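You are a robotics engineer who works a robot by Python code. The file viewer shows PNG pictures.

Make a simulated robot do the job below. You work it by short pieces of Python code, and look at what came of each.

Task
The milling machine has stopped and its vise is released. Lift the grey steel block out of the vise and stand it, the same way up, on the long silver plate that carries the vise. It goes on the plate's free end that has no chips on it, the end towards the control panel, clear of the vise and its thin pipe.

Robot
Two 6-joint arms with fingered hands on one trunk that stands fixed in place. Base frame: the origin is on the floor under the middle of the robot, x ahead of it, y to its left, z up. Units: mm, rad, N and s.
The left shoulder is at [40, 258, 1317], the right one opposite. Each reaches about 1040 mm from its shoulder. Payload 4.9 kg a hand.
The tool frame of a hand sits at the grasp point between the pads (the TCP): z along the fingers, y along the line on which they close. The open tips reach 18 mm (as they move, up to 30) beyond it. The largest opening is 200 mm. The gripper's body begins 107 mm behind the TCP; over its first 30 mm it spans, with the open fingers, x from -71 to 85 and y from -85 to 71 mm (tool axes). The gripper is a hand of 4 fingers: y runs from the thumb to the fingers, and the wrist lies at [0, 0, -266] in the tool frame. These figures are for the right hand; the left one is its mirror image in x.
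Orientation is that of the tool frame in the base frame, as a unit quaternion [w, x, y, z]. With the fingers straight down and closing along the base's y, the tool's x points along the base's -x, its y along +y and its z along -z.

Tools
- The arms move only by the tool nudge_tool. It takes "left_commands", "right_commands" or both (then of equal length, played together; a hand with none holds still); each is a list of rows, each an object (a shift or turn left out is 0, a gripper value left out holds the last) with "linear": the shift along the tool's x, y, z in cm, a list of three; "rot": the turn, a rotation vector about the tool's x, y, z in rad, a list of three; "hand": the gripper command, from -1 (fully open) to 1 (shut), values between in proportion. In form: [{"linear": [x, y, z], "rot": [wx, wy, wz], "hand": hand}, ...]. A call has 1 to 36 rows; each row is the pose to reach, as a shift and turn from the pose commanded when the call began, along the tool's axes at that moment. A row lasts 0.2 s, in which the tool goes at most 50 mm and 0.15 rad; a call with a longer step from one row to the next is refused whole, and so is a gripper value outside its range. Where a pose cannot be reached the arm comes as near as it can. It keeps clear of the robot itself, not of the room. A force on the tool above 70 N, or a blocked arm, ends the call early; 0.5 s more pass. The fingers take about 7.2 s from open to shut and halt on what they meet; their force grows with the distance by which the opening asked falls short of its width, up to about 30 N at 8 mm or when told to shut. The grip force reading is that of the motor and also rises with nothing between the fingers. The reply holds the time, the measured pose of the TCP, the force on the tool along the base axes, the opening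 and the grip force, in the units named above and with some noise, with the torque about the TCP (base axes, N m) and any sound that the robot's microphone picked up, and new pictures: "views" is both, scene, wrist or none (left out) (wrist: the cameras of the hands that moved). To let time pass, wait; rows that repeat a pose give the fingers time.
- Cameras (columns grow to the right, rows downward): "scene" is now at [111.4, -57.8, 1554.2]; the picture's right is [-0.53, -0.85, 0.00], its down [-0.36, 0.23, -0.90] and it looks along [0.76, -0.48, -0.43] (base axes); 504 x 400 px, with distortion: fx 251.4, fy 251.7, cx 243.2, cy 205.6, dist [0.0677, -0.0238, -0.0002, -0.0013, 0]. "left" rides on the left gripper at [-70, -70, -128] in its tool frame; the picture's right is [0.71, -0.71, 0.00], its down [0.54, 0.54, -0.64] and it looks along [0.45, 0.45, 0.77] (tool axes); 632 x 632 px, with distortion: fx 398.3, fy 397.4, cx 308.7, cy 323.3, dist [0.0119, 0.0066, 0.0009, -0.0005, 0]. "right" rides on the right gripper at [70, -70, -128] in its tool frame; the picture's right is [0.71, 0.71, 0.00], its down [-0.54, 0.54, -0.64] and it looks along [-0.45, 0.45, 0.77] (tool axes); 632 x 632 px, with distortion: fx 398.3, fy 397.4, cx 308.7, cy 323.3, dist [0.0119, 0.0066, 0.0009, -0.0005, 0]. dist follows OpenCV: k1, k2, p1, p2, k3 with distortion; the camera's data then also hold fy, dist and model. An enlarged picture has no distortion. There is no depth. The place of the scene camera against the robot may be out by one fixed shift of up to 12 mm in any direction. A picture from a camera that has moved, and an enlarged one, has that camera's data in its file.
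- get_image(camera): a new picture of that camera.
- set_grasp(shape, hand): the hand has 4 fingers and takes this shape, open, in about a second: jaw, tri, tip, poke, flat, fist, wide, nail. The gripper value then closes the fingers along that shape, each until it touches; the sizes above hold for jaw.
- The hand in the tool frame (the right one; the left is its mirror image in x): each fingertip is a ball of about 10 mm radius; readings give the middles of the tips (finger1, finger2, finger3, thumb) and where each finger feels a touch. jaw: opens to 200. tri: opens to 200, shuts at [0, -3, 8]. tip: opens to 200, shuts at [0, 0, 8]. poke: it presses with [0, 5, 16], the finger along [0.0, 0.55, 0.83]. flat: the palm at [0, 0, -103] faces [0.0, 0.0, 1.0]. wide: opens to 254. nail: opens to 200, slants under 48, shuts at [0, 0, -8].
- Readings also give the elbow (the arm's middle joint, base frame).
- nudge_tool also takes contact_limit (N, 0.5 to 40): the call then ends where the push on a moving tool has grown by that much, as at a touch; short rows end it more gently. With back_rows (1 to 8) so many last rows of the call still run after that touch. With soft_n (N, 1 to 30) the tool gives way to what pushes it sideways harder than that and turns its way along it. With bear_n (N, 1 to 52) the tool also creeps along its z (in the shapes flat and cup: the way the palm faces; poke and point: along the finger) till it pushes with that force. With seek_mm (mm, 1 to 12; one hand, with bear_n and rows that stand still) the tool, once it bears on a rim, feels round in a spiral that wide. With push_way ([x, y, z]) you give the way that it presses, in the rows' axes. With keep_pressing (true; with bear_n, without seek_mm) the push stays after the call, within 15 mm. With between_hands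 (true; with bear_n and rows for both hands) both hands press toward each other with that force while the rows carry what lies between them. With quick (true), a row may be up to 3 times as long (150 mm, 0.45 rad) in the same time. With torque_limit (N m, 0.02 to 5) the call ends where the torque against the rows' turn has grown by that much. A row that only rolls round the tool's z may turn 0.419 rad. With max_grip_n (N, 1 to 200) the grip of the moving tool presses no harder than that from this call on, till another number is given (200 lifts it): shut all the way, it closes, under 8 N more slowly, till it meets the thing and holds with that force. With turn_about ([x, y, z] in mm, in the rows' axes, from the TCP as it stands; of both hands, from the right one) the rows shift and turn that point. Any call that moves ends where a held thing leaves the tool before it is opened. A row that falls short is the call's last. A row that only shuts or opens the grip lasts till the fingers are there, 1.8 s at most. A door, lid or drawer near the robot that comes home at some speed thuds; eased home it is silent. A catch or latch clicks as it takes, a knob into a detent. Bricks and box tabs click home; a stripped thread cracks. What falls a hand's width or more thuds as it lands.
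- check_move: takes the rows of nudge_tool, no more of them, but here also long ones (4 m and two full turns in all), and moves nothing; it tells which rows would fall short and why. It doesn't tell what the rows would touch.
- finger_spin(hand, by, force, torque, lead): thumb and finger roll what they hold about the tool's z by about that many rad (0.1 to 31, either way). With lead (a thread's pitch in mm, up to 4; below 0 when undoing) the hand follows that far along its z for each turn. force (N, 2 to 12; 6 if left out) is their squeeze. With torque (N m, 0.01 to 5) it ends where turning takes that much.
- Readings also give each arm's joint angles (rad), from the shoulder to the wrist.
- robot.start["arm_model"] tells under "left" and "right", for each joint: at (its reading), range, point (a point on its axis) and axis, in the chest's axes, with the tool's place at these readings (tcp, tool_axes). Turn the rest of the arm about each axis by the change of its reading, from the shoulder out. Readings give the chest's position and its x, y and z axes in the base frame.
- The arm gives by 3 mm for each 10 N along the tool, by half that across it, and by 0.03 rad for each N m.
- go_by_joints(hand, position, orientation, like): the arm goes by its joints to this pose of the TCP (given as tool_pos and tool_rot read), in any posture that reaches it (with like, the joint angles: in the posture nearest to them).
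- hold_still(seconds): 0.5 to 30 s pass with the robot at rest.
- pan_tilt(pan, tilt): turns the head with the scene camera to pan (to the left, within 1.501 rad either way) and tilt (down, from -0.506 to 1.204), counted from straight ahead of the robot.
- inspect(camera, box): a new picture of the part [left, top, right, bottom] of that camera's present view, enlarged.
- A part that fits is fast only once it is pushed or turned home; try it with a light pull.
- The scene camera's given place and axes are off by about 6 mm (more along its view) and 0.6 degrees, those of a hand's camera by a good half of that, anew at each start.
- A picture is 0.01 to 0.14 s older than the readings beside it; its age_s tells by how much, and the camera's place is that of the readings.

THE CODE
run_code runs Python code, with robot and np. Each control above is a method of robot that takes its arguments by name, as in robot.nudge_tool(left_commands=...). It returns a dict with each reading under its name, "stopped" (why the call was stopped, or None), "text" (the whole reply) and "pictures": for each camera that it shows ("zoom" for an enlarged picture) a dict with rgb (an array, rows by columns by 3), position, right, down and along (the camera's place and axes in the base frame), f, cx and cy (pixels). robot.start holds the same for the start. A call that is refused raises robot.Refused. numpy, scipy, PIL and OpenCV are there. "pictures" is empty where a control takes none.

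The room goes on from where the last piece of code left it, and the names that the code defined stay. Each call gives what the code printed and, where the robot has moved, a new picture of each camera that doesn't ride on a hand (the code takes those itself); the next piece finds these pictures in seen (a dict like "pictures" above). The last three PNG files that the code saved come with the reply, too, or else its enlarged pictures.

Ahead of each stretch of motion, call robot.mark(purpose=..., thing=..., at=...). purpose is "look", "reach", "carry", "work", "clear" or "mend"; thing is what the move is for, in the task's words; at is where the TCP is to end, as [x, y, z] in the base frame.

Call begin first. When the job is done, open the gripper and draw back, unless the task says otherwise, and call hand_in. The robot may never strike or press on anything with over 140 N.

Request:
begin()

```text
The code runs in /workdir/runs/start0.
t: 0.0
left_tool_pos: [443.4, 406.8, 1200.2]
left_tool_rot: [0.0, 0.0, 1.0, 0.0]
left_wrist_force: [0.1, 0.2, 0.7]
left_moment: [0.02, -0.01, -0.04]
left_grip_width: 199.7
left_grasp_force: 0.0
left_shape: jaw
left_fingertips: [[-109.3, -0.1, 8.9], [-0.2, 109.9, 7.9], [109.8, -0.6, 8.3], [0.5, -110.0, 7.6]]
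left_joint angles: [-0.024, 2.395, 0.0, 2.054, 2.731, -1.419, 2.323]
left_elbow: [75.7, 510.8, 1591.6]
right_tool_pos: [351.4, -399.9, 1348.2]
right_tool_rot: [0.0, 0.239, 0.971, 0.0]
right_wrist_force: [0.1, 0.4, 0.8]
right_moment: [0.01, 0.01, 0.03]
right_grip_width: 199.8
right_grasp_force: 0.0
right_shape: jaw
right_fingertips: [[108.6, 0.2, 7.7], [0.1, 109.6, 7.6], [-109.5, 0.0, 8.1], [0.4, -111.0, 7.7]]
right_joint angles: [0.379, 2.419, 0.0, 2.061, -1.278, 1.908, 1.756]
right_elbow: [-32.0, -505.2, 1585.0]
chest position: [-0.2, 0.0, 1317.4]
chest axes: [[1.0, 0.0, 0.0], [0.0, 1.0, 0.0], [0.0, 0.0, 1.0]]
head pan, tilt: [-0.564, 0.445]
at 0 s; pictures: scene
```

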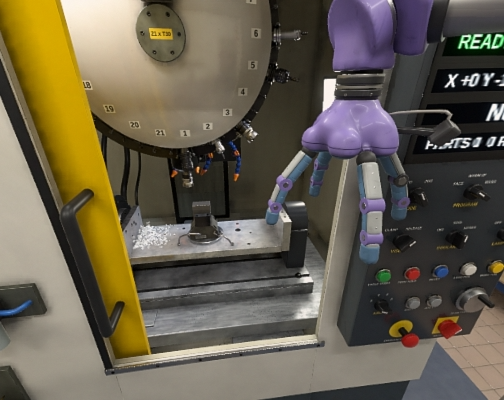

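```python
import json
from PIL import Image
print({k:(v if k!='pictures' else None) for k,v in robot.start.items()})
p=robot.start['pictures']['scene']
print({k:v for k,v in p.items() if k!='rgb'})
r=robot.inspect(camera='scene',box=[120,150,320,310])
z1=r['pictures']['zoom']; print({k:v for k,v in z1.items() if k!='rgb'}, z1['rgb'].shape)
Image.fromarray(z1['rgb']).save('z1.png')
r=robot.inspect(camera='scene',box=[165,185,245,255])
z2=r['pictures']['zoom']; print({k:v for k,v in z2.items() if k!='rgb'}, z2['rgb'].shape)
Image.fromarray(z2['rgb']).save('z2.png')
r=robot.get_image(camera='right')
h0=r['pictures']['right']; print({k:v for k,v in h0.items() if k!='rgb'})
Image.fromarray(h0['rgb']).save('h0.png')
```

```text
{'stopped': None, 'text': 't: 0.0\nleft_tool_pos: [443.4, 406.8, 1200.2]\nleft_tool_rot: [0.0, 0.0, 1.0, 0.0]\nleft_wrist_force: [0.1, 0.2, 0.7]\nleft_moment: [0.02, -0.01, -0.04]\nleft_grip_width: 199.7\nleft_grasp_force: 0.0\nleft_shape: jaw\nleft_fingertips: [[-109.3, -0.1, 8.9], [-0.2, 109.9, 7.9], [109.8, -0.6, 8.3], [0.5, -110.0, 7.6]]\nleft_joint angles: [-0.024, 2.395, 0.0, 2.054, 2.731, -1.419, 2.323]\nleft_elbow: [75.7, 510.8, 1591.6]\nright_tool_pos: [351.4, -399.9, 1348.2]\nright_tool_rot: [0.0, 0.239, 0.971, 0.0]\nright_wrist_force: [0.1, 0.4, 0.8]\nright_moment: [0.01, 0.01, 0.03]\nright_grip_width: 199.8\nright_grasp_force: 0.0\nright_shape: jaw\nright_fingertips: [[108.6, 0.2, 7.7], [0.1, 109.6, 7.6], [-109.5, 0.0, 8.1], [0.4, -111.0, 7.7]]\nright_joint angles: [0.379, 2.419, 0.0, 2.061, -1.278, 1.908, 1.756]\nright_elbow: [-32.0, -505.2, 1585.0]\nchest position: [-0.2, 0.0, 1317.4]\nchest axes: [[1.0, 0.0, 0.0], [0.0, 1.0, 0.0], [0.0, 0.0, 1.0]]\nhead pan, tilt: [-0.564, 0.445]', 't': 0.0, 'left_tool_pos': [443.4, 406.8, 1200.2], 'left_tool_rot':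 [0.0, 0.0, 1.0, 0.0], 'left_wrist_force': [0.1, 0.2, 0.7], 'left_moment': [0.02, -0.01, -0.04], 'left_grip_width': 199.7, 'left_grasp_force': 0.0, 'left_shape': 'jaw', 'left_fingertips': [[-109.3, -0.1, 8.9], [-0.2, 109.9, 7.9], [109.8, -0.6, 8.3], [0.5, -110.0, 7.6]], 'left_joint angles': [-0.024, 2.395, 0.0, 2.054, 2.731, -1.419, 2.323], 'left_elbow': [75.7, 510.8, 1591.6], 'right_tool_pos': [351.4, -399.9, 1348.2], 'right_tool_rot': [0.0, 0.239, 0.971, 0.0], 'right_wrist_force': [0.1, 0.4, 0.8], 'right_moment': [0.01, 0.01, 0.03], 'right_grip_width': 199.8, 'right_grasp_force': 0.0, 'right_shape': 'jaw', 'right_fingertips': [[108.6, 0.2, 7.7], [0.1, 109.6, 7.6], [-109.5, 0.0, 8.1], [0.4, -111.0, 7.7]], 'right_joint angles': [0.379, 2.419, 0.0, 2.061, -1.278, 1.908, 1.756], 'right_elbow': [-32.0, -505.2, 1585.0], 'chest position': [-0.2, 0.0, 1317.4], 'chest axes': [[1.0, 0.0, 0.0], [0.0, 1.0, 0.0], [0.0, 0.0, 1.0]], 'head pan, tilt': [-0.564, 0.445], 'pictures': None, 'arm_model': {'left': {'at': [-0.02461, 2.39494, 0.0, 2.05443, 2.73092, -1.41965, 2.32251], 'range': [[-1.15192, 2.96706], [-0.40143, 2.56563], [0.0, 0.0], [0.03491, 2.51327], [-2.86234, 2.86234], [-2.86234, 2.86234], [-3.00197, 3.00197]], 'point': [[40.0, 181.6, 0.0], [40.0, 258.1, 0.0], [42.0, 334.1, 82.1], [79.5, 511.5, 273.0], [206.8, 491.0, 247.7], [444.0, 405.6, 149.5], [444.0, 405.6, 94.5]], 'axis': [[0.0, -1.0, 0.0], [0.9997, 0.0, -0.0246], [0.0, 0.0, 0.0], [-0.0167, 0.734, -0.6789], [-0.8766, 0.3159, 0.363], [-0.5914, -0.6326, 0.5], [-0.0001, -0.0001, 1.0]], 'slides': [False, False, False, False, False, False, False], 'tcp': [444.0, 405.6, -116.2], 'tool_axes': [[-1.0, 0.0, -0.0001], [0.0, 1.0, 0.0001], [0.0001, 0.0001, -1.0]]}, 'right': {'at': [0.37891, 2.41815, 0.0, 2.06141, -1.27671, 1.90834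, 1.75528], 'range': [[-1.15192, 2.96706], [-0.40143, 2.56563], [0.0, 0.0], [0.03491, 2.51327], [-2.86234, 2.86234], [-2.86234, 2.86234], [-3.00197, 3.00197]], 'point': [[40.0, -181.7, 0.0], [40.0, -258.1, 0.0], [9.0, -332.2, 78.0], [-33.0, -505.1, 272.0], [94.3, -484.6, 297.6], [351.3, -400.2, 297.1], [351.3, -400.2, 242.1]], 'axis': [[0.0, -1.0, 0.0], [-0.9291, 0.0, -0.3699], [0.0, 0.0, 0.0], [-0.2449, 0.7496, 0.615], [0.9501, 0.3119, -0.0018], [0.2537, 0.828, -0.5], [0.0, 0.0001, -1.0]], 'slides': [False, False, False, False, False, False, False], 'tcp': [351.3, -400.2, 31.4], 'tool_axes': [[-0.8862, 0.4634, 0.0], [0.4634, 0.8862, 0.0001], [0.0, 0.0001, -1.0]]}}}
{'position': array([ 111.4,  -57.8, 1554.2]), 'right': array([-0.5345, -0.8452,  0.    ]), 'down': array([-0.3634,  0.2298, -0.9028]), 'along': array([ 0.7631, -0.4825, -0.43  ]), 'f': 251.4, 'cx': 243.2, 'cy': 205.6, 'fy': 251.7, 'dist': array([ 0.0677, -0.0238, -0.0002, -0.0013,  0.    ]), 'model': 'radial', 'age_s': 0.033}
{'position': array([ 111.4,  -57.8, 1554.2]), 'right': array([-0.5345, -0.8452,  0.    ]), 'down': array([-0.3634,  0.2298, -0.9028]), 'along': array([ 0.7631, -0.4825, -0.43  ]), 'f': 627.4, 'cx': 307.7, 'cy': 138.0, 'age_s': 0.033} (396, 504, 3)
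{'position': array([ 111.4,  -57.8, 1554.2]), 'right': array([-0.5345, -0.8452,  0.    ]), 'down': array([-0.3634,  0.2298, -0.9028]), 'along': array([ 0.7631, -0.4825, -0.43  ]), 'f': 1425.4, 'cx': 466.8, 'cy': 116.5, 'age_s': 0.033} (396, 504, 3)
{'position': array([ 257. , -427.8, 1476.4]), 'right': array([-0.3005,  0.9538, -0.002 ]), 'down': array([0.7305, 0.2314, 0.6425]), 'along': array([ 0.6133,  0.1916, -0.7663]), 'f': 398.3, 'cx': 308.7, 'cy': 323.3, 'fy': 397.4, 'dist': array([ 0.0119,  0.0066,  0.0009, -0.0005,  0.    ]), 'model': 'radial', 'age_s': 0.028}
at 0 s; pictures: z1.png, z2.png, h0.png
```

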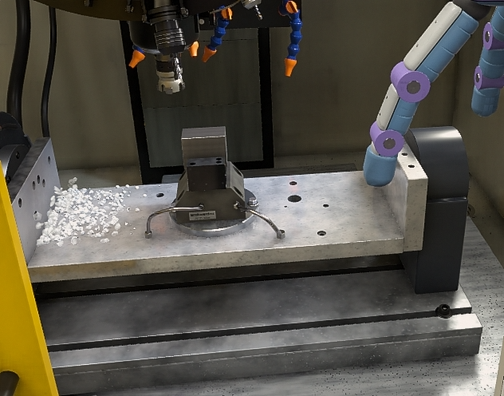

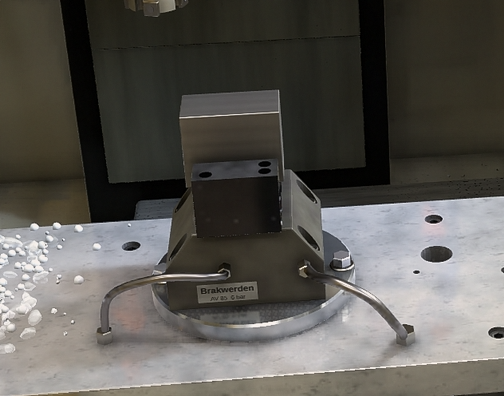

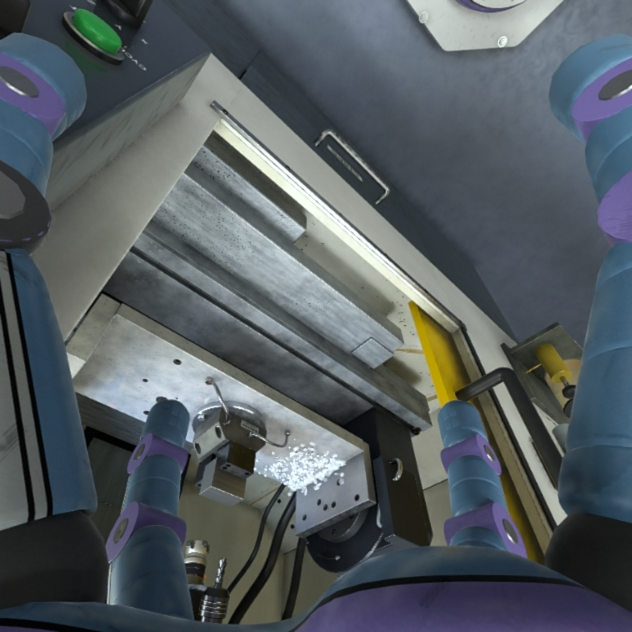

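```python
def zoom(cam,box,name=None,scale=2):
    r=robot.inspect(camera=cam,box=box)
    z=r['pictures']['zoom']
    if name:
        im=Image.fromarray(z['rgb']); im=im.resize((im.width*scale,im.height*scale),Image.LANCZOS); im.save(name)
    print({k:v for k,v in z.items() if k!='rgb'}, z['rgb'].shape)
    return z
hz1=zoom('right',[165,385,295,515],'hz1.png',2)
sz1=zoom('scene',[170,190,240,246],'sz1.png',2)
r=robot.get_image(camera='left'); l0=r['pictures']['left']; Image.fromarray(l0['rgb']).save('l0.png')
print({k:v for k,v in l0.items() if k!='rgb'})
```

```text
{'position': array([ 257. , -427.8, 1476.4]), 'right': array([-0.3005,  0.9538, -0.002 ]), 'down': array([0.7305, 0.2314, 0.6425]), 'along': array([ 0.6133,  0.1916, -0.7663]), 'f': 1941.1, 'cx': 698.2, 'cy': -300.4, 'age_s': 0.028} (632, 632, 3)
{'position': array([ 111.4,  -57.8, 1554.2]), 'right': array([-0.5345, -0.8452,  0.    ]), 'down': array([-0.3634,  0.2298, -0.9028]), 'along': array([ 0.7631, -0.4825, -0.43  ]), 'f': 1781.7, 'cx': 520.8, 'cy': 110.2, 'age_s': 0.033} (396, 504, 3)
{'position': array([ 514.7,  334. , 1328.5]), 'right': array([-7.067e-01, -7.075e-01, -2.000e-04]), 'down': array([-0.5424,  0.5416,  0.6423]), 'along': array([-0.4542,  0.454 , -0.7665]), 'f': 398.3, 'cx': 308.7, 'cy': 323.3, 'fy': 397.4, 'dist': array([ 0.0119,  0.0066,  0.0009, -0.0005,  0.    ]), 'model': 'radial', 'age_s': 0.047}
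at 0 s; pictures: hz1.png, sz1.png, l0.png
```

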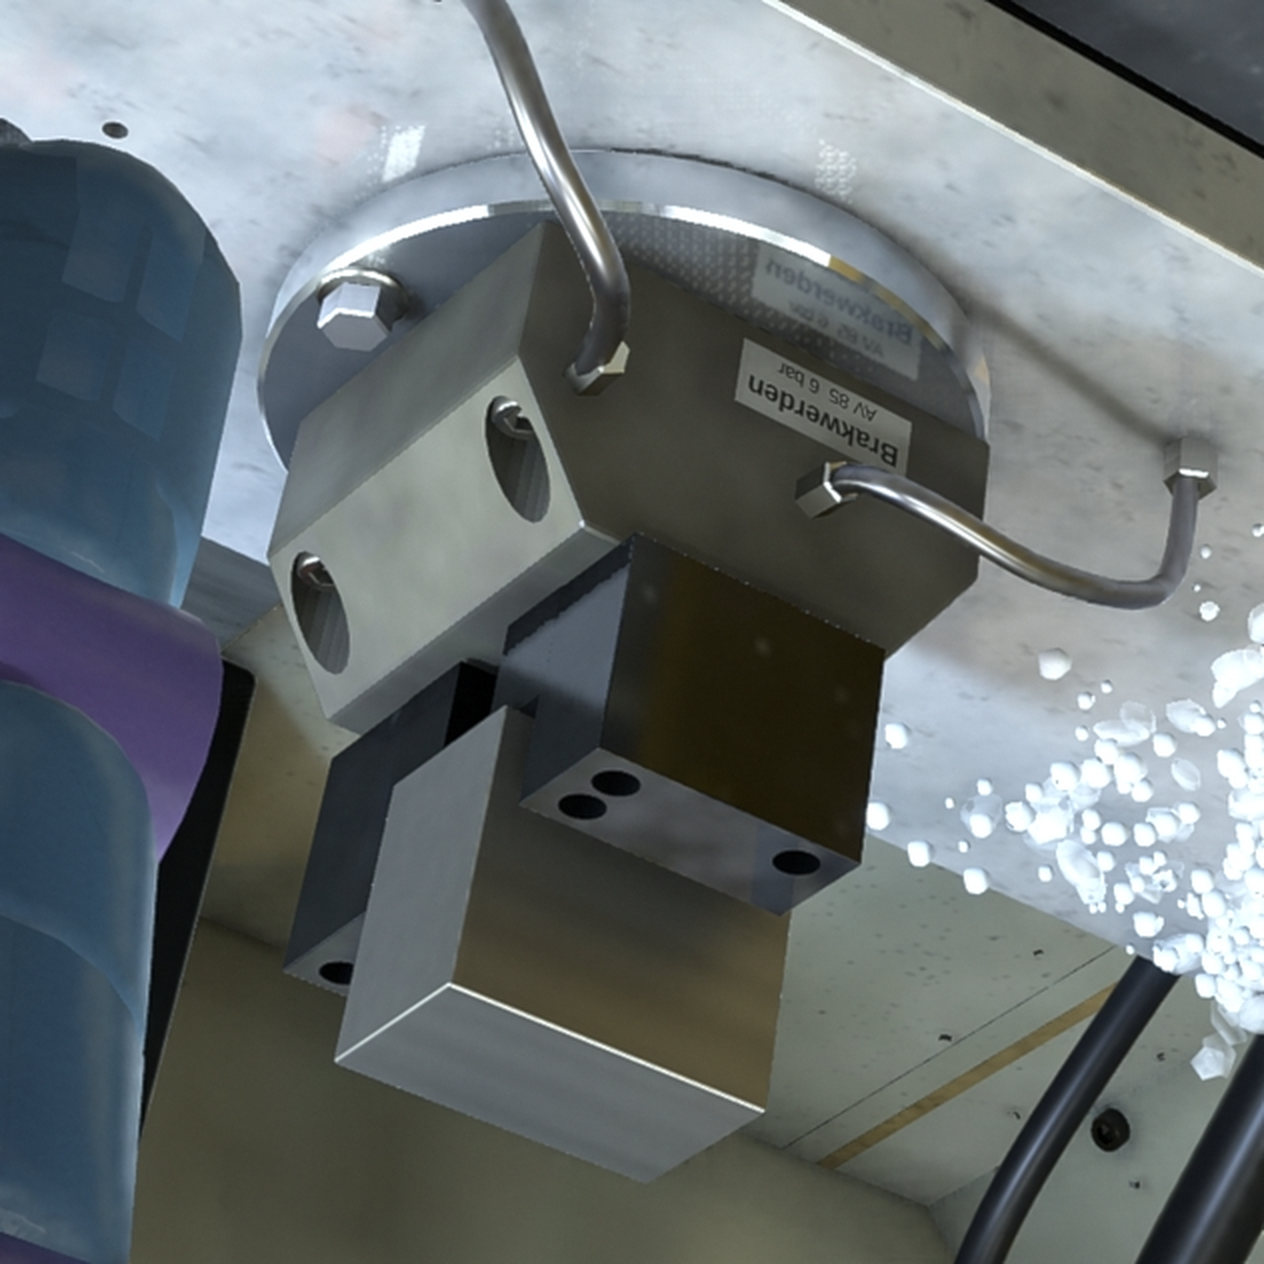

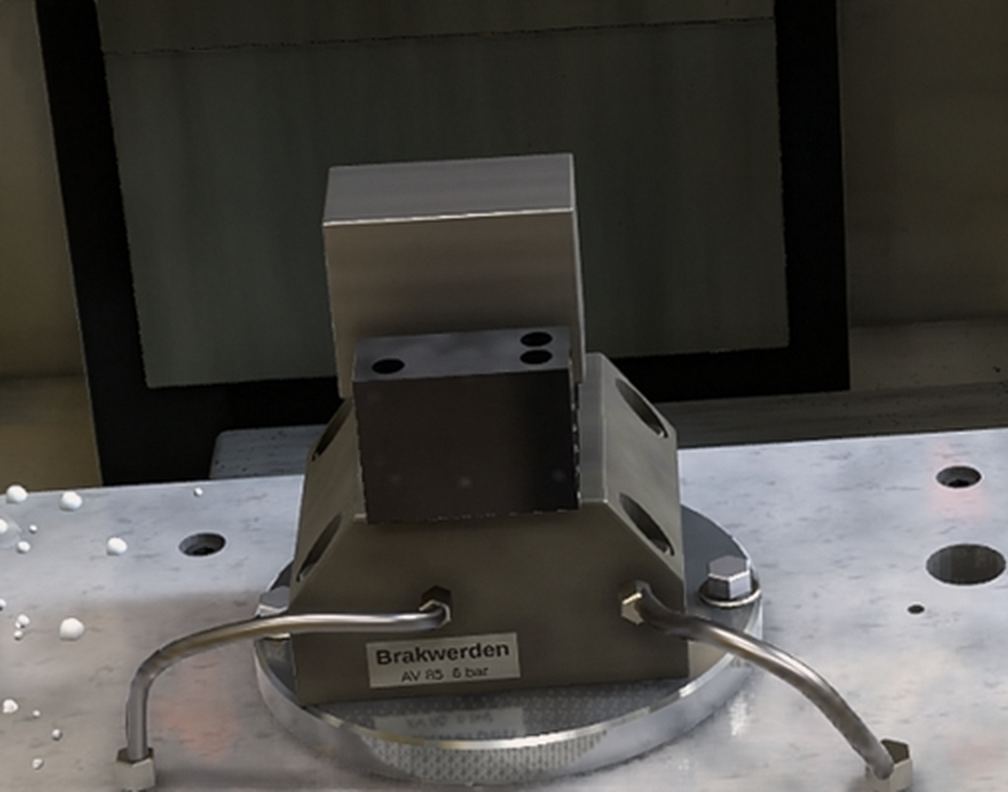

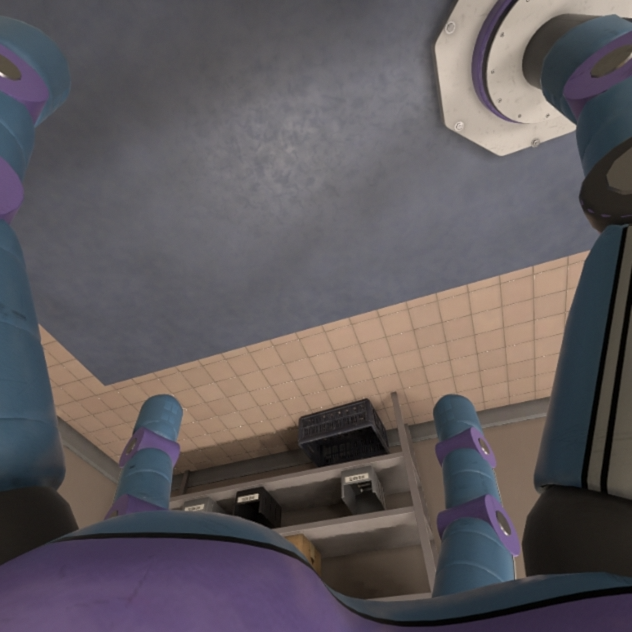

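```python
import cv2
np.set_printoptions(precision=1,suppress=True)
def ray(p,uv,scale=1):
    u,v=uv
    if scale!=1: u=(u+0.5)/scale-0.5; v=(v+0.5)/scale-0.5
    fy=p.get('fy',p['f'])
    if 'dist' in p and p['dist'] is not None:
        K=np.array([[p['f'],0,p['cx']],[0,fy,p['cy']],[0,0,1.]])
        x,y=cv2.undistortPoints(np.array([[[u,v]]],float),K,np.array(p['dist'],float))[0,0]
    else:
        x=(u-p['cx'])/p['f']; y=(v-p['cy'])/fy
    d=np.array(p['along'])+x*np.array(p['right'])+y*np.array(p['down'])
    return np.array(p['position'],float), d/np.linalg.norm(d)
def tri(*rays):
    A=np.zeros((3,3));b=np.zeros(3)
    for o,d in rays:
        M=np.eye(3)-np.outer(d,d);A+=M;b+=M@o
    P=np.linalg.solve(A,b)
    return P,[round(float(np.linalg.norm(np.cross(P-o,d))),1) for o,d in rays]
def onz(r,z):
    o,d=r; return o+d*(z-o[2])/d[2]
def proj(p,P,scale=1):
    P=np.atleast_2d(np.array(P,float))-p['position']
    c=np.stack([P@p['right'],P@p['down'],P@p['along']],1)
    K=np.array([[p['f'],0,p['cx']],[0,p.get('fy',p['f']),p['cy']],[0,0,1.]])
    d=np.array(p['dist'],float) if 'dist' in p else np.zeros(5)
    uv=cv2.projectPoints(c,np.zeros(3),np.zeros(3),K,d)[0][:,0]
    return (uv+0.5)*scale-0.5
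pairs={'top FL':((323,223),(764,1110)),'top FR':((575,208),(451,985)),'top BR':((573,153),(336,1060)),'top BL':((329,167),(650,1182)),
'jaw top FL':((354,380),(862,863)),'jaw top FR':((571,369),(600,747)),'jaw top BR':((569,326),(522,803)),
'hole L':((388,366),(796,862)),'hole RF':((536,357),(616,783)),'hole RB':((536,339),(582,806)),
'jaw bot FR':((578,508),(636,535)),'jaw bot FL':((368,522),(885,650)),'label TL':((367,644),(906,473)),'label TR':((517,632),(735,400)),'label BR':((520,677),(744,340)),'label BL':((370,688),(911,421)),
'small hole':((916,609),(115,129)),'bolt top':((728,566),(355,330))}
T={}
for k,(a,b) in pairs.items():
    P,e=tri(ray(sz1,a,2),ray(hz1,b,2));T[k]=P;print(k,P,e)
hz2=zoom('right',[50,280,250,480],'hz2.png',2)
sz2=zoom('scene',[205,195,305,274],'sz2.png',2)
sz3=zoom('scene',[150,110,270,205],'sz3.png',2)
```

```text
top FL [ 894.6 -338.5 1165.3] [1.5, 1.5]
top FR [ 865.3 -394.7 1167. ] [1.4, 1.4]
top BR [ 896.2 -408.9 1166.9] [1.7, 1.7]
top BL [ 924.1 -352.1 1166. ] [1.6, 1.6]
jaw top FL [ 864.  -331.7 1136.2] [1.4, 1.4]
jaw top FR [ 840.9 -380.  1136.3] [1.1, 1.1]
jaw top BR [ 861.4 -389.3 1136.7] [1.4, 1.4]
hole L [ 867.7 -342.2 1135.6] [1.3, 1.3]
hole RF [ 851.8 -375.5 1135.9] [1.3, 1.3]
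hole RB [ 860.6 -379.6 1136. ] [1.4, 1.4]
jaw bot FR [ 842.3 -380.  1095.7] [1.0, 1.0]
jaw bot FL [ 864.2 -331.9 1095.6] [1.2, 1.2]
label TL [ 870.1 -330.9 1055.8] [1.8, 1.8]
label TR [ 854.  -365.8 1057.2] [0.9, 0.9]
label BR [ 854.5 -365.8 1043.4] [0.6, 0.6]
label BL [ 871.4 -330.8 1042.5] [1.0, 1.0]
small hole [ 849.7 -483.4 1027.7] [0.9, 0.9]
bolt top [ 866.4 -434.  1048.7] [1.1, 1.1]
{'position': array([ 257. , -427.8, 1476.4]), 'right': array([-0.3,  1. , -0. ]), 'down': array([0.7, 0.2, 0.6]), 'along': array([ 0.6,  0.2, -0.8]), 'f': 1259.5, 'cx': 814.4, 'cy': 137.0, 'age_s': 0.028} (632, 632, 3)
{'position': array([ 111.4,  -57.8, 1554.2]), 'right': array([-0.5, -0.8,  0. ]), 'down': array([-0.4,  0.2, -0.9]), 'along': array([ 0.8, -0.5, -0.4]), 'f': 1265.8, 'cx': 192.8, 'cy': 53.1, 'age_s': 0.033} (396, 504, 3)
{'position': array([ 111.4,  -57.8, 1554.2]), 'right': array([-0.5, -0.8,  0. ]), 'down': array([-0.4,  0.2, -0.9]), 'along': array([ 0.8, -0.5, -0.4]), 'f': 1058.3, 'cx': 389.8, 'cy': 397.8, 'age_s': 0.033} (396, 504, 3)
at 0 s; pictures: hz2.png, sz2.png, sz3.png
```

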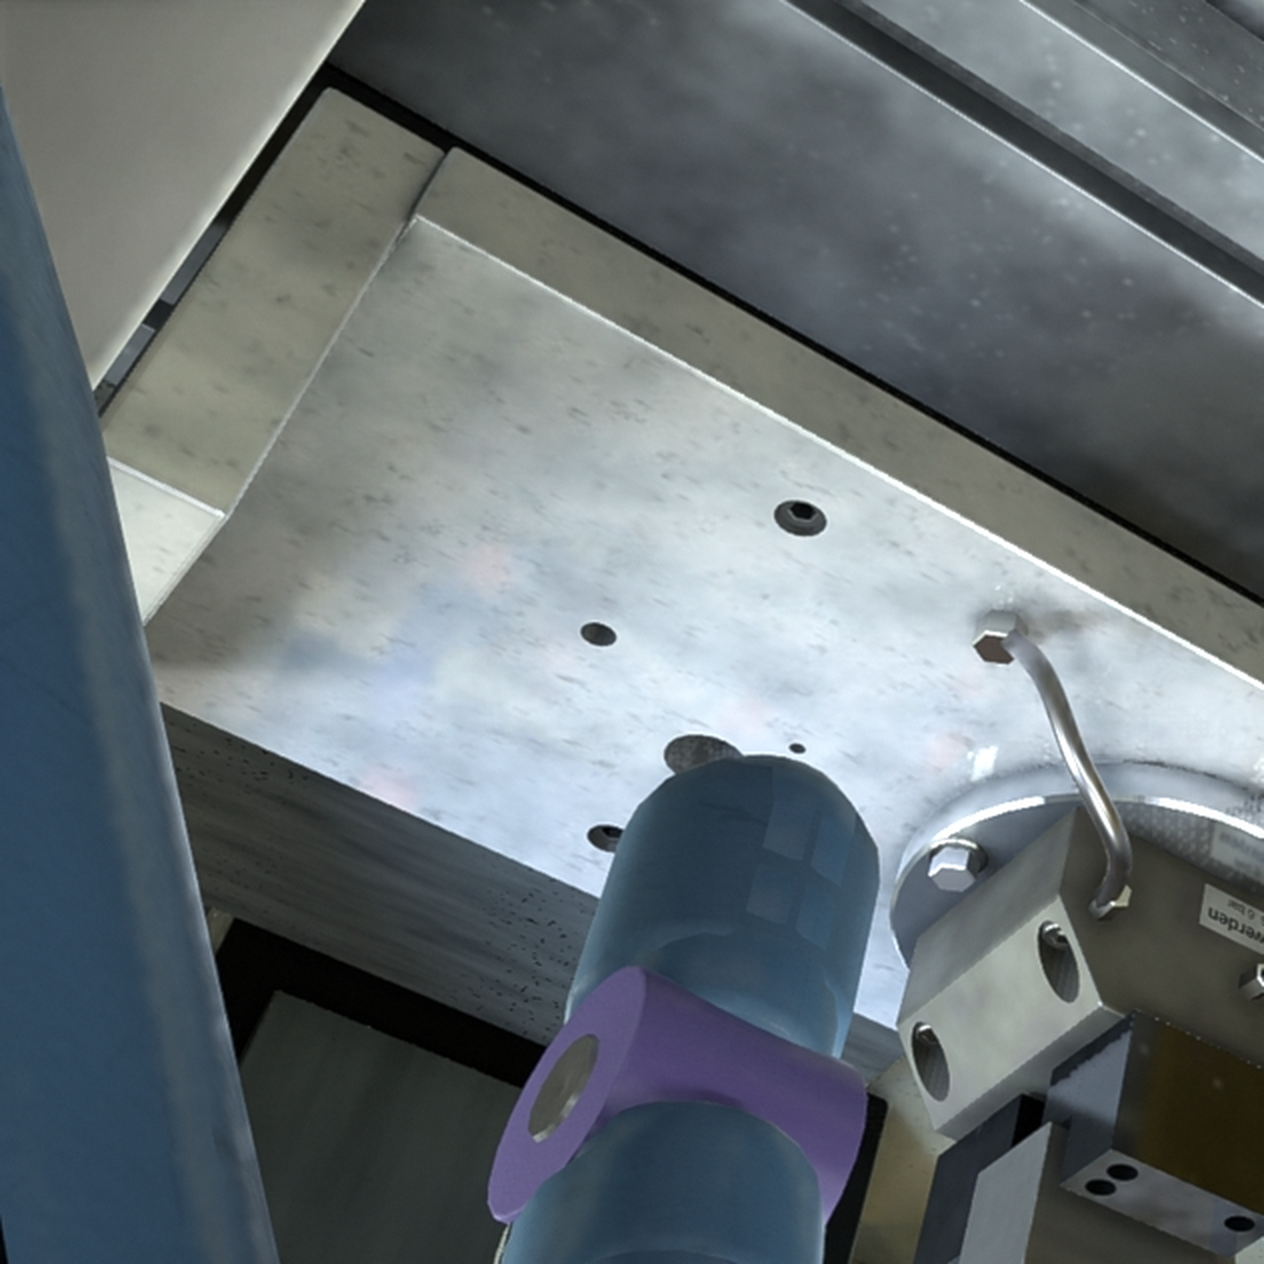

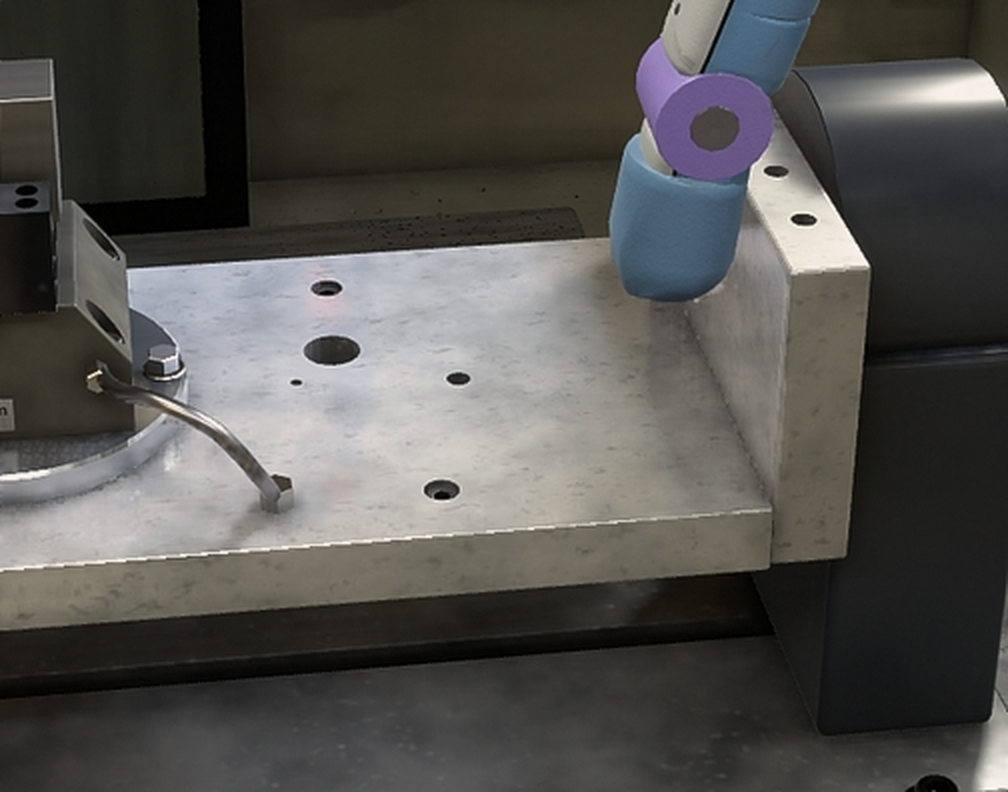

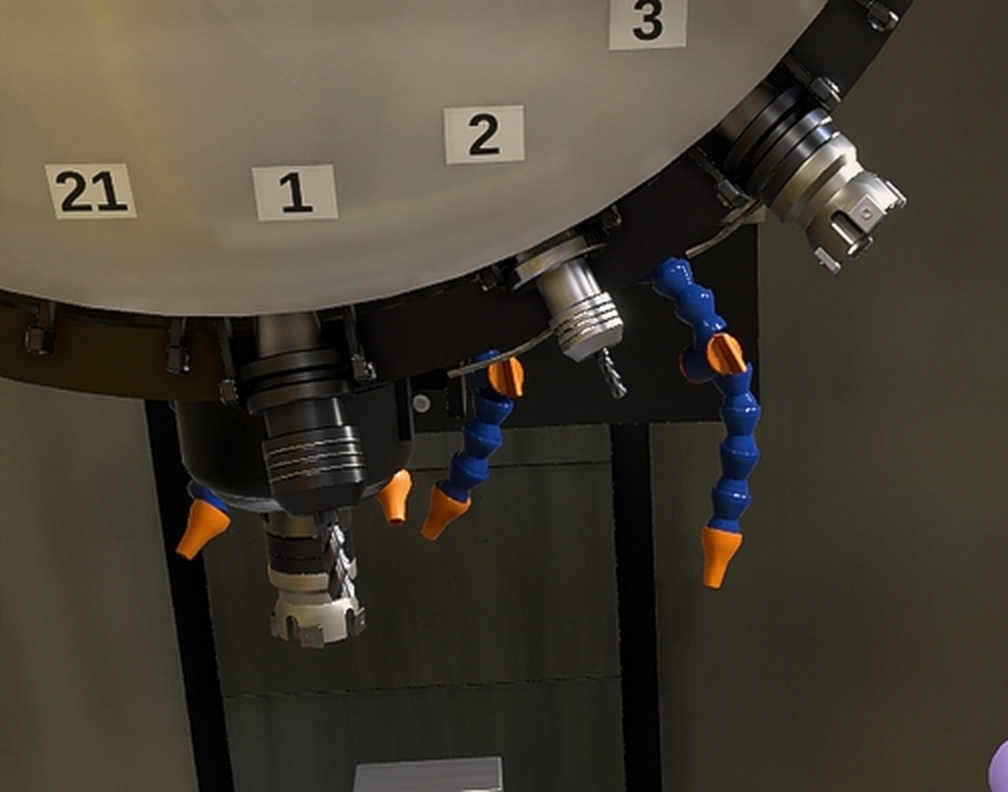

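```python
np.set_printoptions(precision=3,suppress=True)
pairs={'plate FR':((771,509),(418,217)),'plate FR bot':((770,569),(453,150)),'end top FL':((792,274),(224,516)),'end bot FR':((846,557),(328,88)),'screw F':((441,490),(800,518)),'hole mid':((458,379),(598,634)),'small':((296,382),(797,748)),'pipe nut':((277,486),(998,645))}
for k,(a,b) in pairs.items():
    P,e=tri(ray(sz2,a,2),ray(hz2,b,2));T[k]=P;print(k,P.round(1),e)
for uv in [(0,570),(771,509),(130,267),(608,238),(332,350),(326,288),(690,320)]:
    print(uv,onz(ray(sz2,uv,2),1028).round(1))
for uv in [(418,217),(1263,685),(163,703),(598,898)]:
    print(uv,onz(ray(hz2,uv,2),1028).round(1))
# block bottom
def closest_vert(r,xy):
    o,d=r; t=np.dot(np.array(xy)-o[:2],d[:2])/np.dot(d[:2],d[:2]); return o+t*d
print('bottom FR',closest_vert(ray(hz1,(505,706),2),T['top FR'][:2]))
print('bottom BR',closest_vert(ray(hz1,(394,787),2),T['top BR'][:2]))
hz3=zoom('right',[150,512,270,632],'hz3.png',2)
hfull=robot.get_image(camera='right')['pictures']['right']; Image.fromarray(hfull['rgb']).resize((1264,1264),Image.LANCZOS).save('hfull.png')
sfull=robot.get_image(camera='scene')['pictures']['scene']; Image.fromarray(sfull['rgb']).resize((1512,1200),Image.LANCZOS).save('sfull.png')
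```

```text
plate FR [ 682.9 -584.2 1028.6] [0.3, 0.3]
plate FR bot [ 683.1 -585.5 1002.4] [0.4, 0.4]
end top FL [ 685.2 -587.7 1123.3] [0.7, 0.7]
end bot FR [ 672.6 -613.  1003.3] [0.2, 0.2]
screw F [ 759.4 -491.8 1025.9] [0.8, 0.8]
hole mid [ 817.7 -538.3 1028. ] [0.8, 0.8]
small [ 850.4 -483.6 1027.4] [1.0, 1.0]
pipe nut [ 783.8 -436.6 1033.5] [1.0, 1.0]
(0, 570) [ 799.3 -333.2 1028. ]
(771, 509) [ 684.  -584.9 1028. ]
(130, 267) [ 969.2 -470.9 1028. ]
(608, 238) [ 881.  -658.9 1028. ]
(332, 350) [ 864.5 -508.2 1028. ]
(326, 288) [ 909.  -532.2 1028. ]
(690, 320) [ 806.3 -644.9 1028. ]
(418, 217) [ 683.  -584.4 1028. ]
(1263, 685) [ 783.2 -366.4 1028. ]
(163, 703) [ 880.9 -649.5 1028. ]
(598, 898) [ 935.1 -532.5 1028. ]
bottom FR [ 865.323 -394.809 1116.148]
bottom BR [ 896.165 -409.073 1116.398]
{'position': array([ 257. , -427.8, 1476.4]), 'right': array([-0.3  ,  0.954, -0.002]), 'down': array([0.731, 0.231, 0.642]), 'along': array([ 0.613,  0.192, -0.766]), 'f': 2108.0, 'cx': 833.8, 'cy': -990.2, 'age_s': 0.028} (632, 632, 3)
at 0 s; pictures: hz3.png, hfull.png, sfull.png
```

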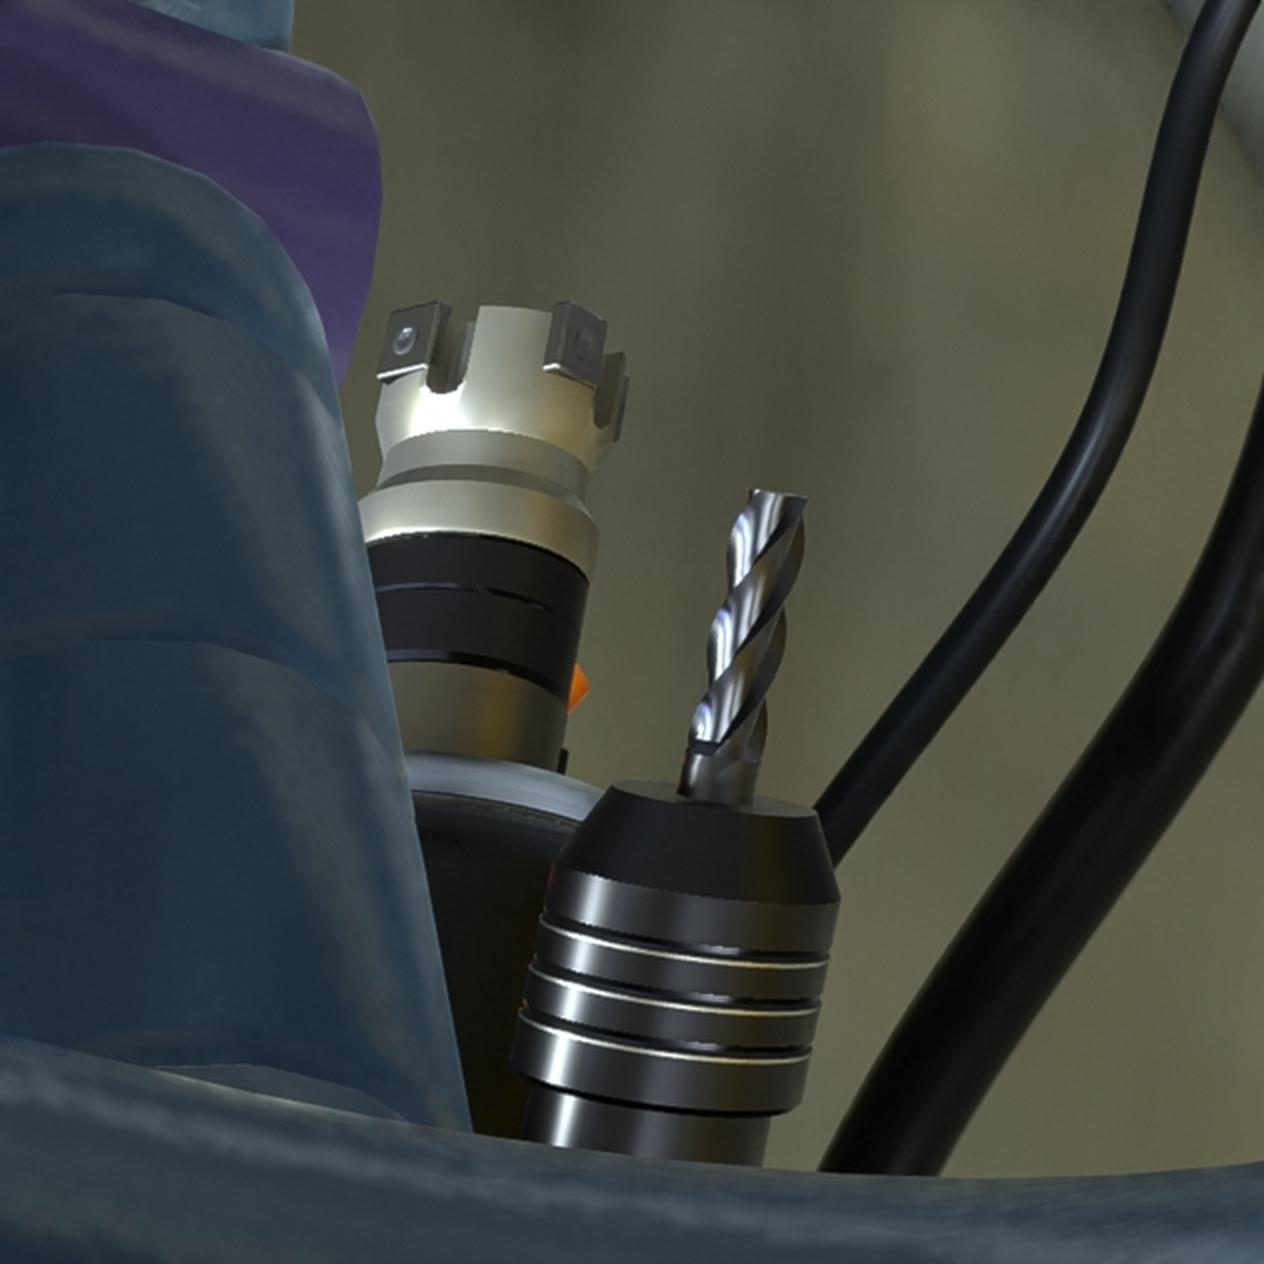

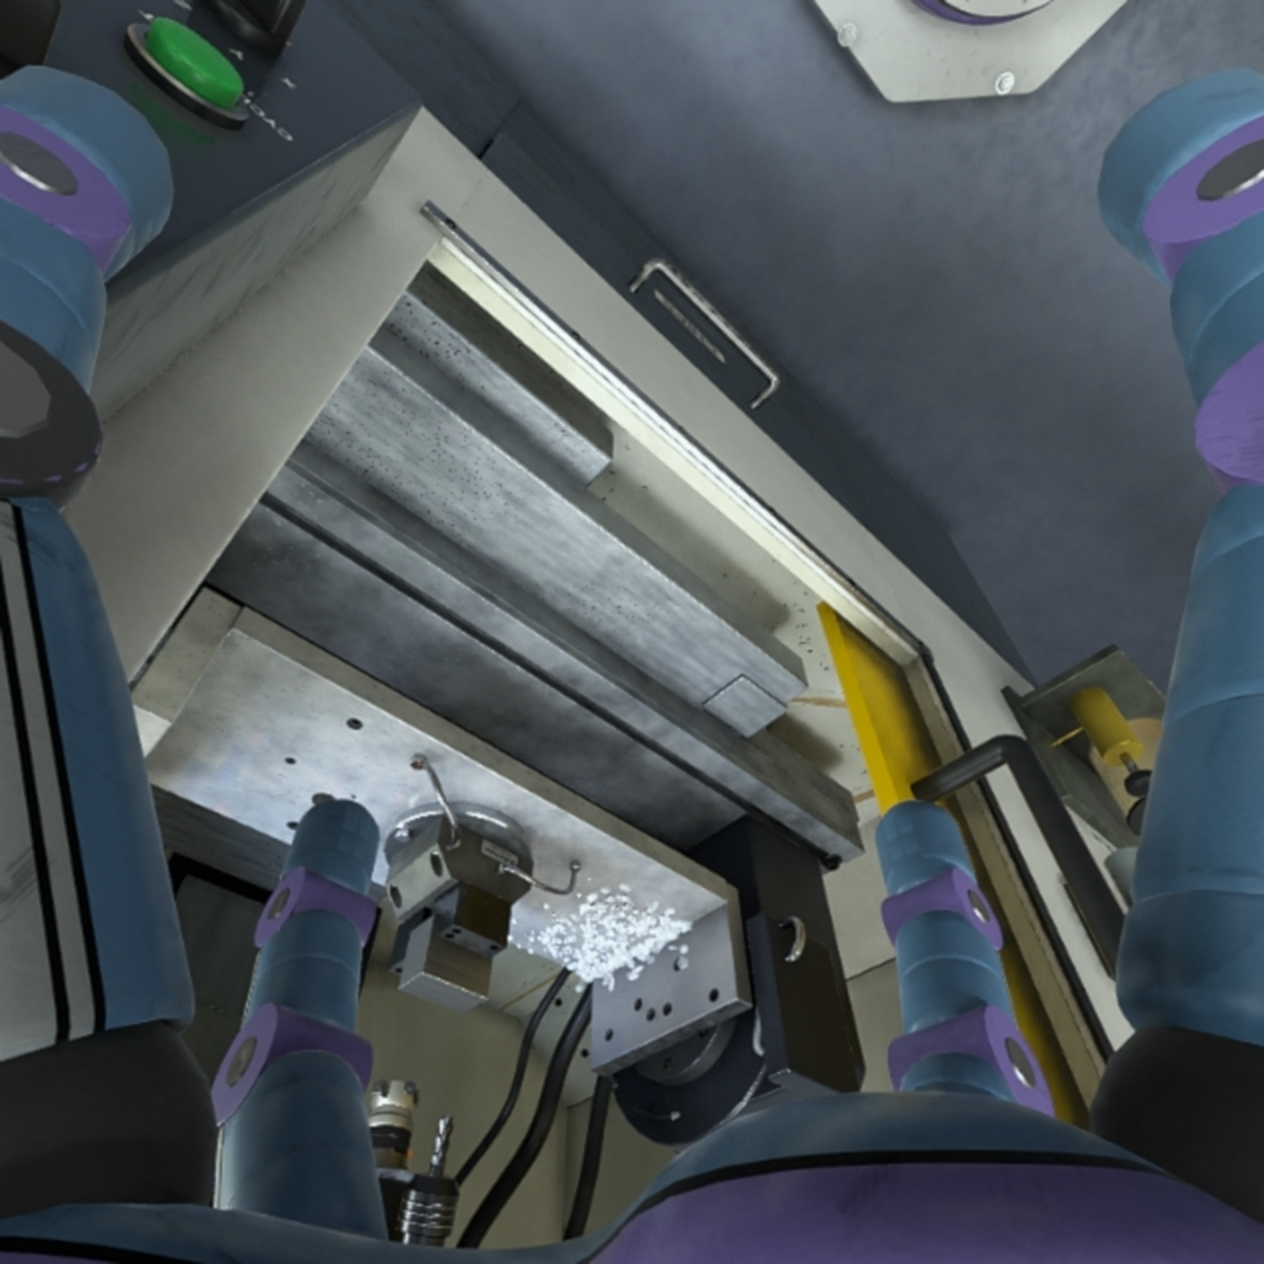

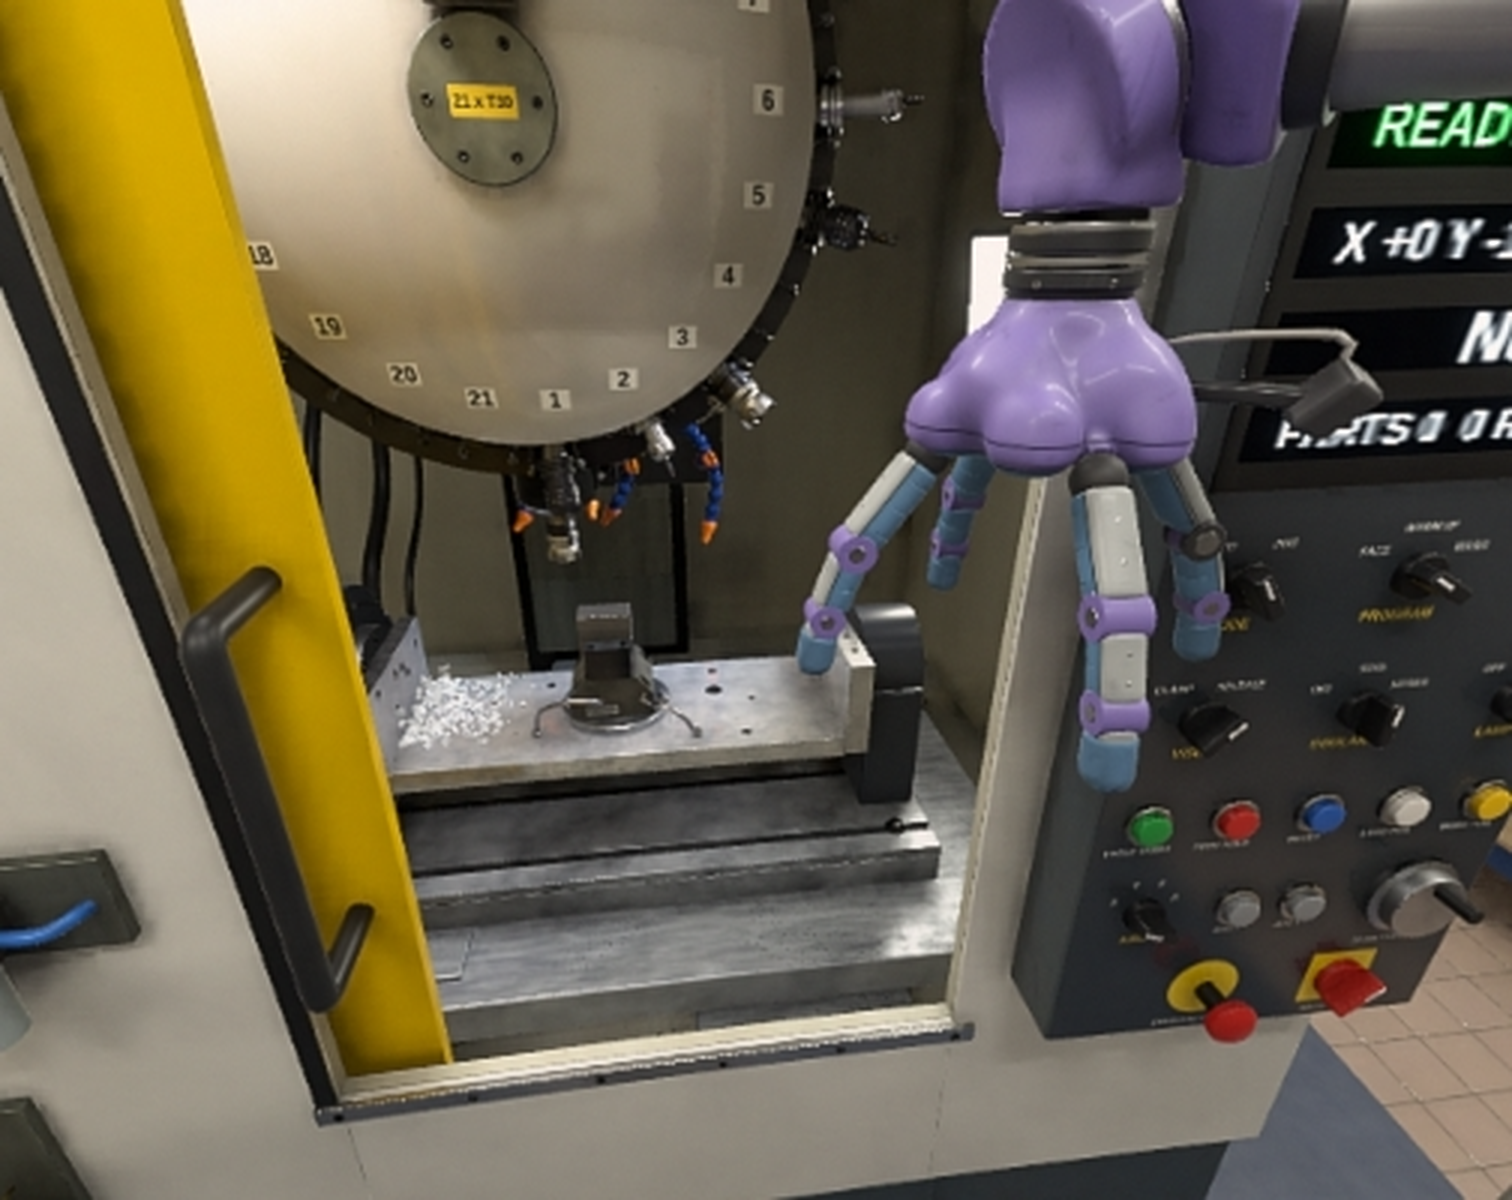

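```python
ang=np.arctan2(799.3-684,584.9-333.2); ang2=np.arctan2(783.2-683,584.4-366.4); print(np.degrees([ang,ang2]))
a=(ang+ang2)/2
U=np.array([np.cos(a),-np.sin(a),0]);V=np.array([np.sin(a),np.cos(a),0]);Z=np.array([0,0,1.])
C=np.mean([T[k] for k in ['top FL','top FR','top BR','top BL']],0); O=np.array([C[0],C[1],0])
RM=np.stack([U,V,Z],1)
def m(P): return ((np.array(P)-O)@RM).round(1)
def b(p): return O+RM@np.array(p,float)
def t2(name,ra,rb):
    P,e=tri(ra,rb);T[name]=P;print(name,P.round(1),'M',m(P),e)
for k in T: print(k,m(T[k]))
t2('cutter',ray(sz3,(320,635),2),ray(hz3,(507,335),2))
t2('endmill tip',ray(sz3,(346,600),2),ray(hz3,(778,495),2))
t2('endmill holder',ray(sz3,(322,505),2),ray(hz3,(716,800),2))
t2('sill R',ray(sfull,(971,1026),3),ray(hfull,(425,207),2))
t2('open R',ray(sfull,(948,1003),3),ray(hfull,(428,261),2))
t2('sill L',ray(sfull,(318,1112),3),ray(hfull,(928,652),2))
t2('door bot',ray(sfull,(452,1062),3),ray(hfull,(818,606),2))
t2('handle bot',ray(sfull,(322,1000),3),ray(hfull,(1012,745),2))
t2('green',ray(sfull,(1153,829),3),ray(hfull,(196,60),2))
t2('panel BL',ray(sfull,(1047,1038),3),ray(hfull,(420,105),2))
t2('panel BL back',ray(sfull,(1013,975),3),ray(hfull,(362,203),2))
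print('shoulder',m([40,-258,1317]),'tcp',m([351.4,-399.9,1348.2]),'cam',m([111.4,-57.8,1554.2]),'lsh',m([40,258,1317]))
```

```text
[24.612 24.685]
top FL [ -15.1   31.7 1165.3]
top FR [ -18.2  -31.6 1167. ]
top BR [  15.8  -31.6 1166.9]
top BL [  17.5   31.6 1166. ]
jaw top FL [ -45.6   25.1 1136.2]
jaw top FR [ -46.5  -28.4 1136.3]
jaw top BR [ -24.   -28.3 1136.7]
hole L [ -37.9   17.1 1135.6]
hole RF [ -38.4  -19.8 1135.9]
hole RB [ -28.8  -19.9 1136. ]
jaw bot FR [ -45.3  -27.9 1095.7]
jaw bot FL [ -45.4   25.  1095.6]
label TL [ -40.5   28.4 1055.8]
label TR [ -40.5  -10.1 1057.2]
label BR [ -40.    -9.9 1043.4]
label BL [ -39.3   29.  1042.5]
small hole [   4.6 -118.7 1027.7]
bolt top [  -0.8  -66.9 1048.7]
plate FR [-104.9 -279.9 1028.6]
plate FR bot [-104.3 -281.  1002.4]
end top FL [-101.4 -282.2 1123.3]
end bot FR [-102.3 -310.4 1003.3]
screw F [ -73.9 -164.1 1025.9]
hole mid [  -1.6 -182.  1028. ]
small [   5.3 -118.6 1027.4]
pipe nut [ -74.8 -103.7 1033.5]
cutter [1055.6 -387.1 1176.9] M [ 151.6   54.6 1176.9] [1.1, 1.1]
endmill tip [ 919.2 -352.4 1244.5] M [  13.2   29.3 1244.5] [0.9, 0.9]
endmill holder [ 938.1 -352.7 1279. ] M [  30.4   36.9 1279. ] [2.9, 2.9]
sill R [ 405.3 -514.2  891.4] M [-386.4 -332.1  891.4] [0.7, 0.7]
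open R [ 431.6 -506.8  901.2] M [-365.6 -314.4  901.2] [2.0, 2.0]
sill L [652.   13.6 883.3] M [-382.4  250.4  883.3] [4.9, 4.9]
door bot [658.6 -94.5 847.9] M [-331.3  155.1  847.9] [7.7, 7.7]
handle bot [ 588.6  -16.9 1068.8] M [-427.3  196.3 1068.8] [2.5, 2.5]
green [ 313.2 -540.3 1184.3] M [-459.2 -394.2 1184.3] [0.1, 0.1]
panel BL [ 338.6 -515.2  955.8] M [-446.7 -360.8  955.8] [1.8, 1.8]
panel BL back [ 394.3 -540.4  957. ] M [-385.5 -360.5  957. ] [2.9, 2.9]
shoulder [-825.3 -251.6 1317. ] tcp [-483.1 -250.7 1348.2] cam [-843.9  -39.9 1554.2] lsh [-1040.5   217.4  1317. ]
at 0 s; pictures: none, as the robot has not moved
```

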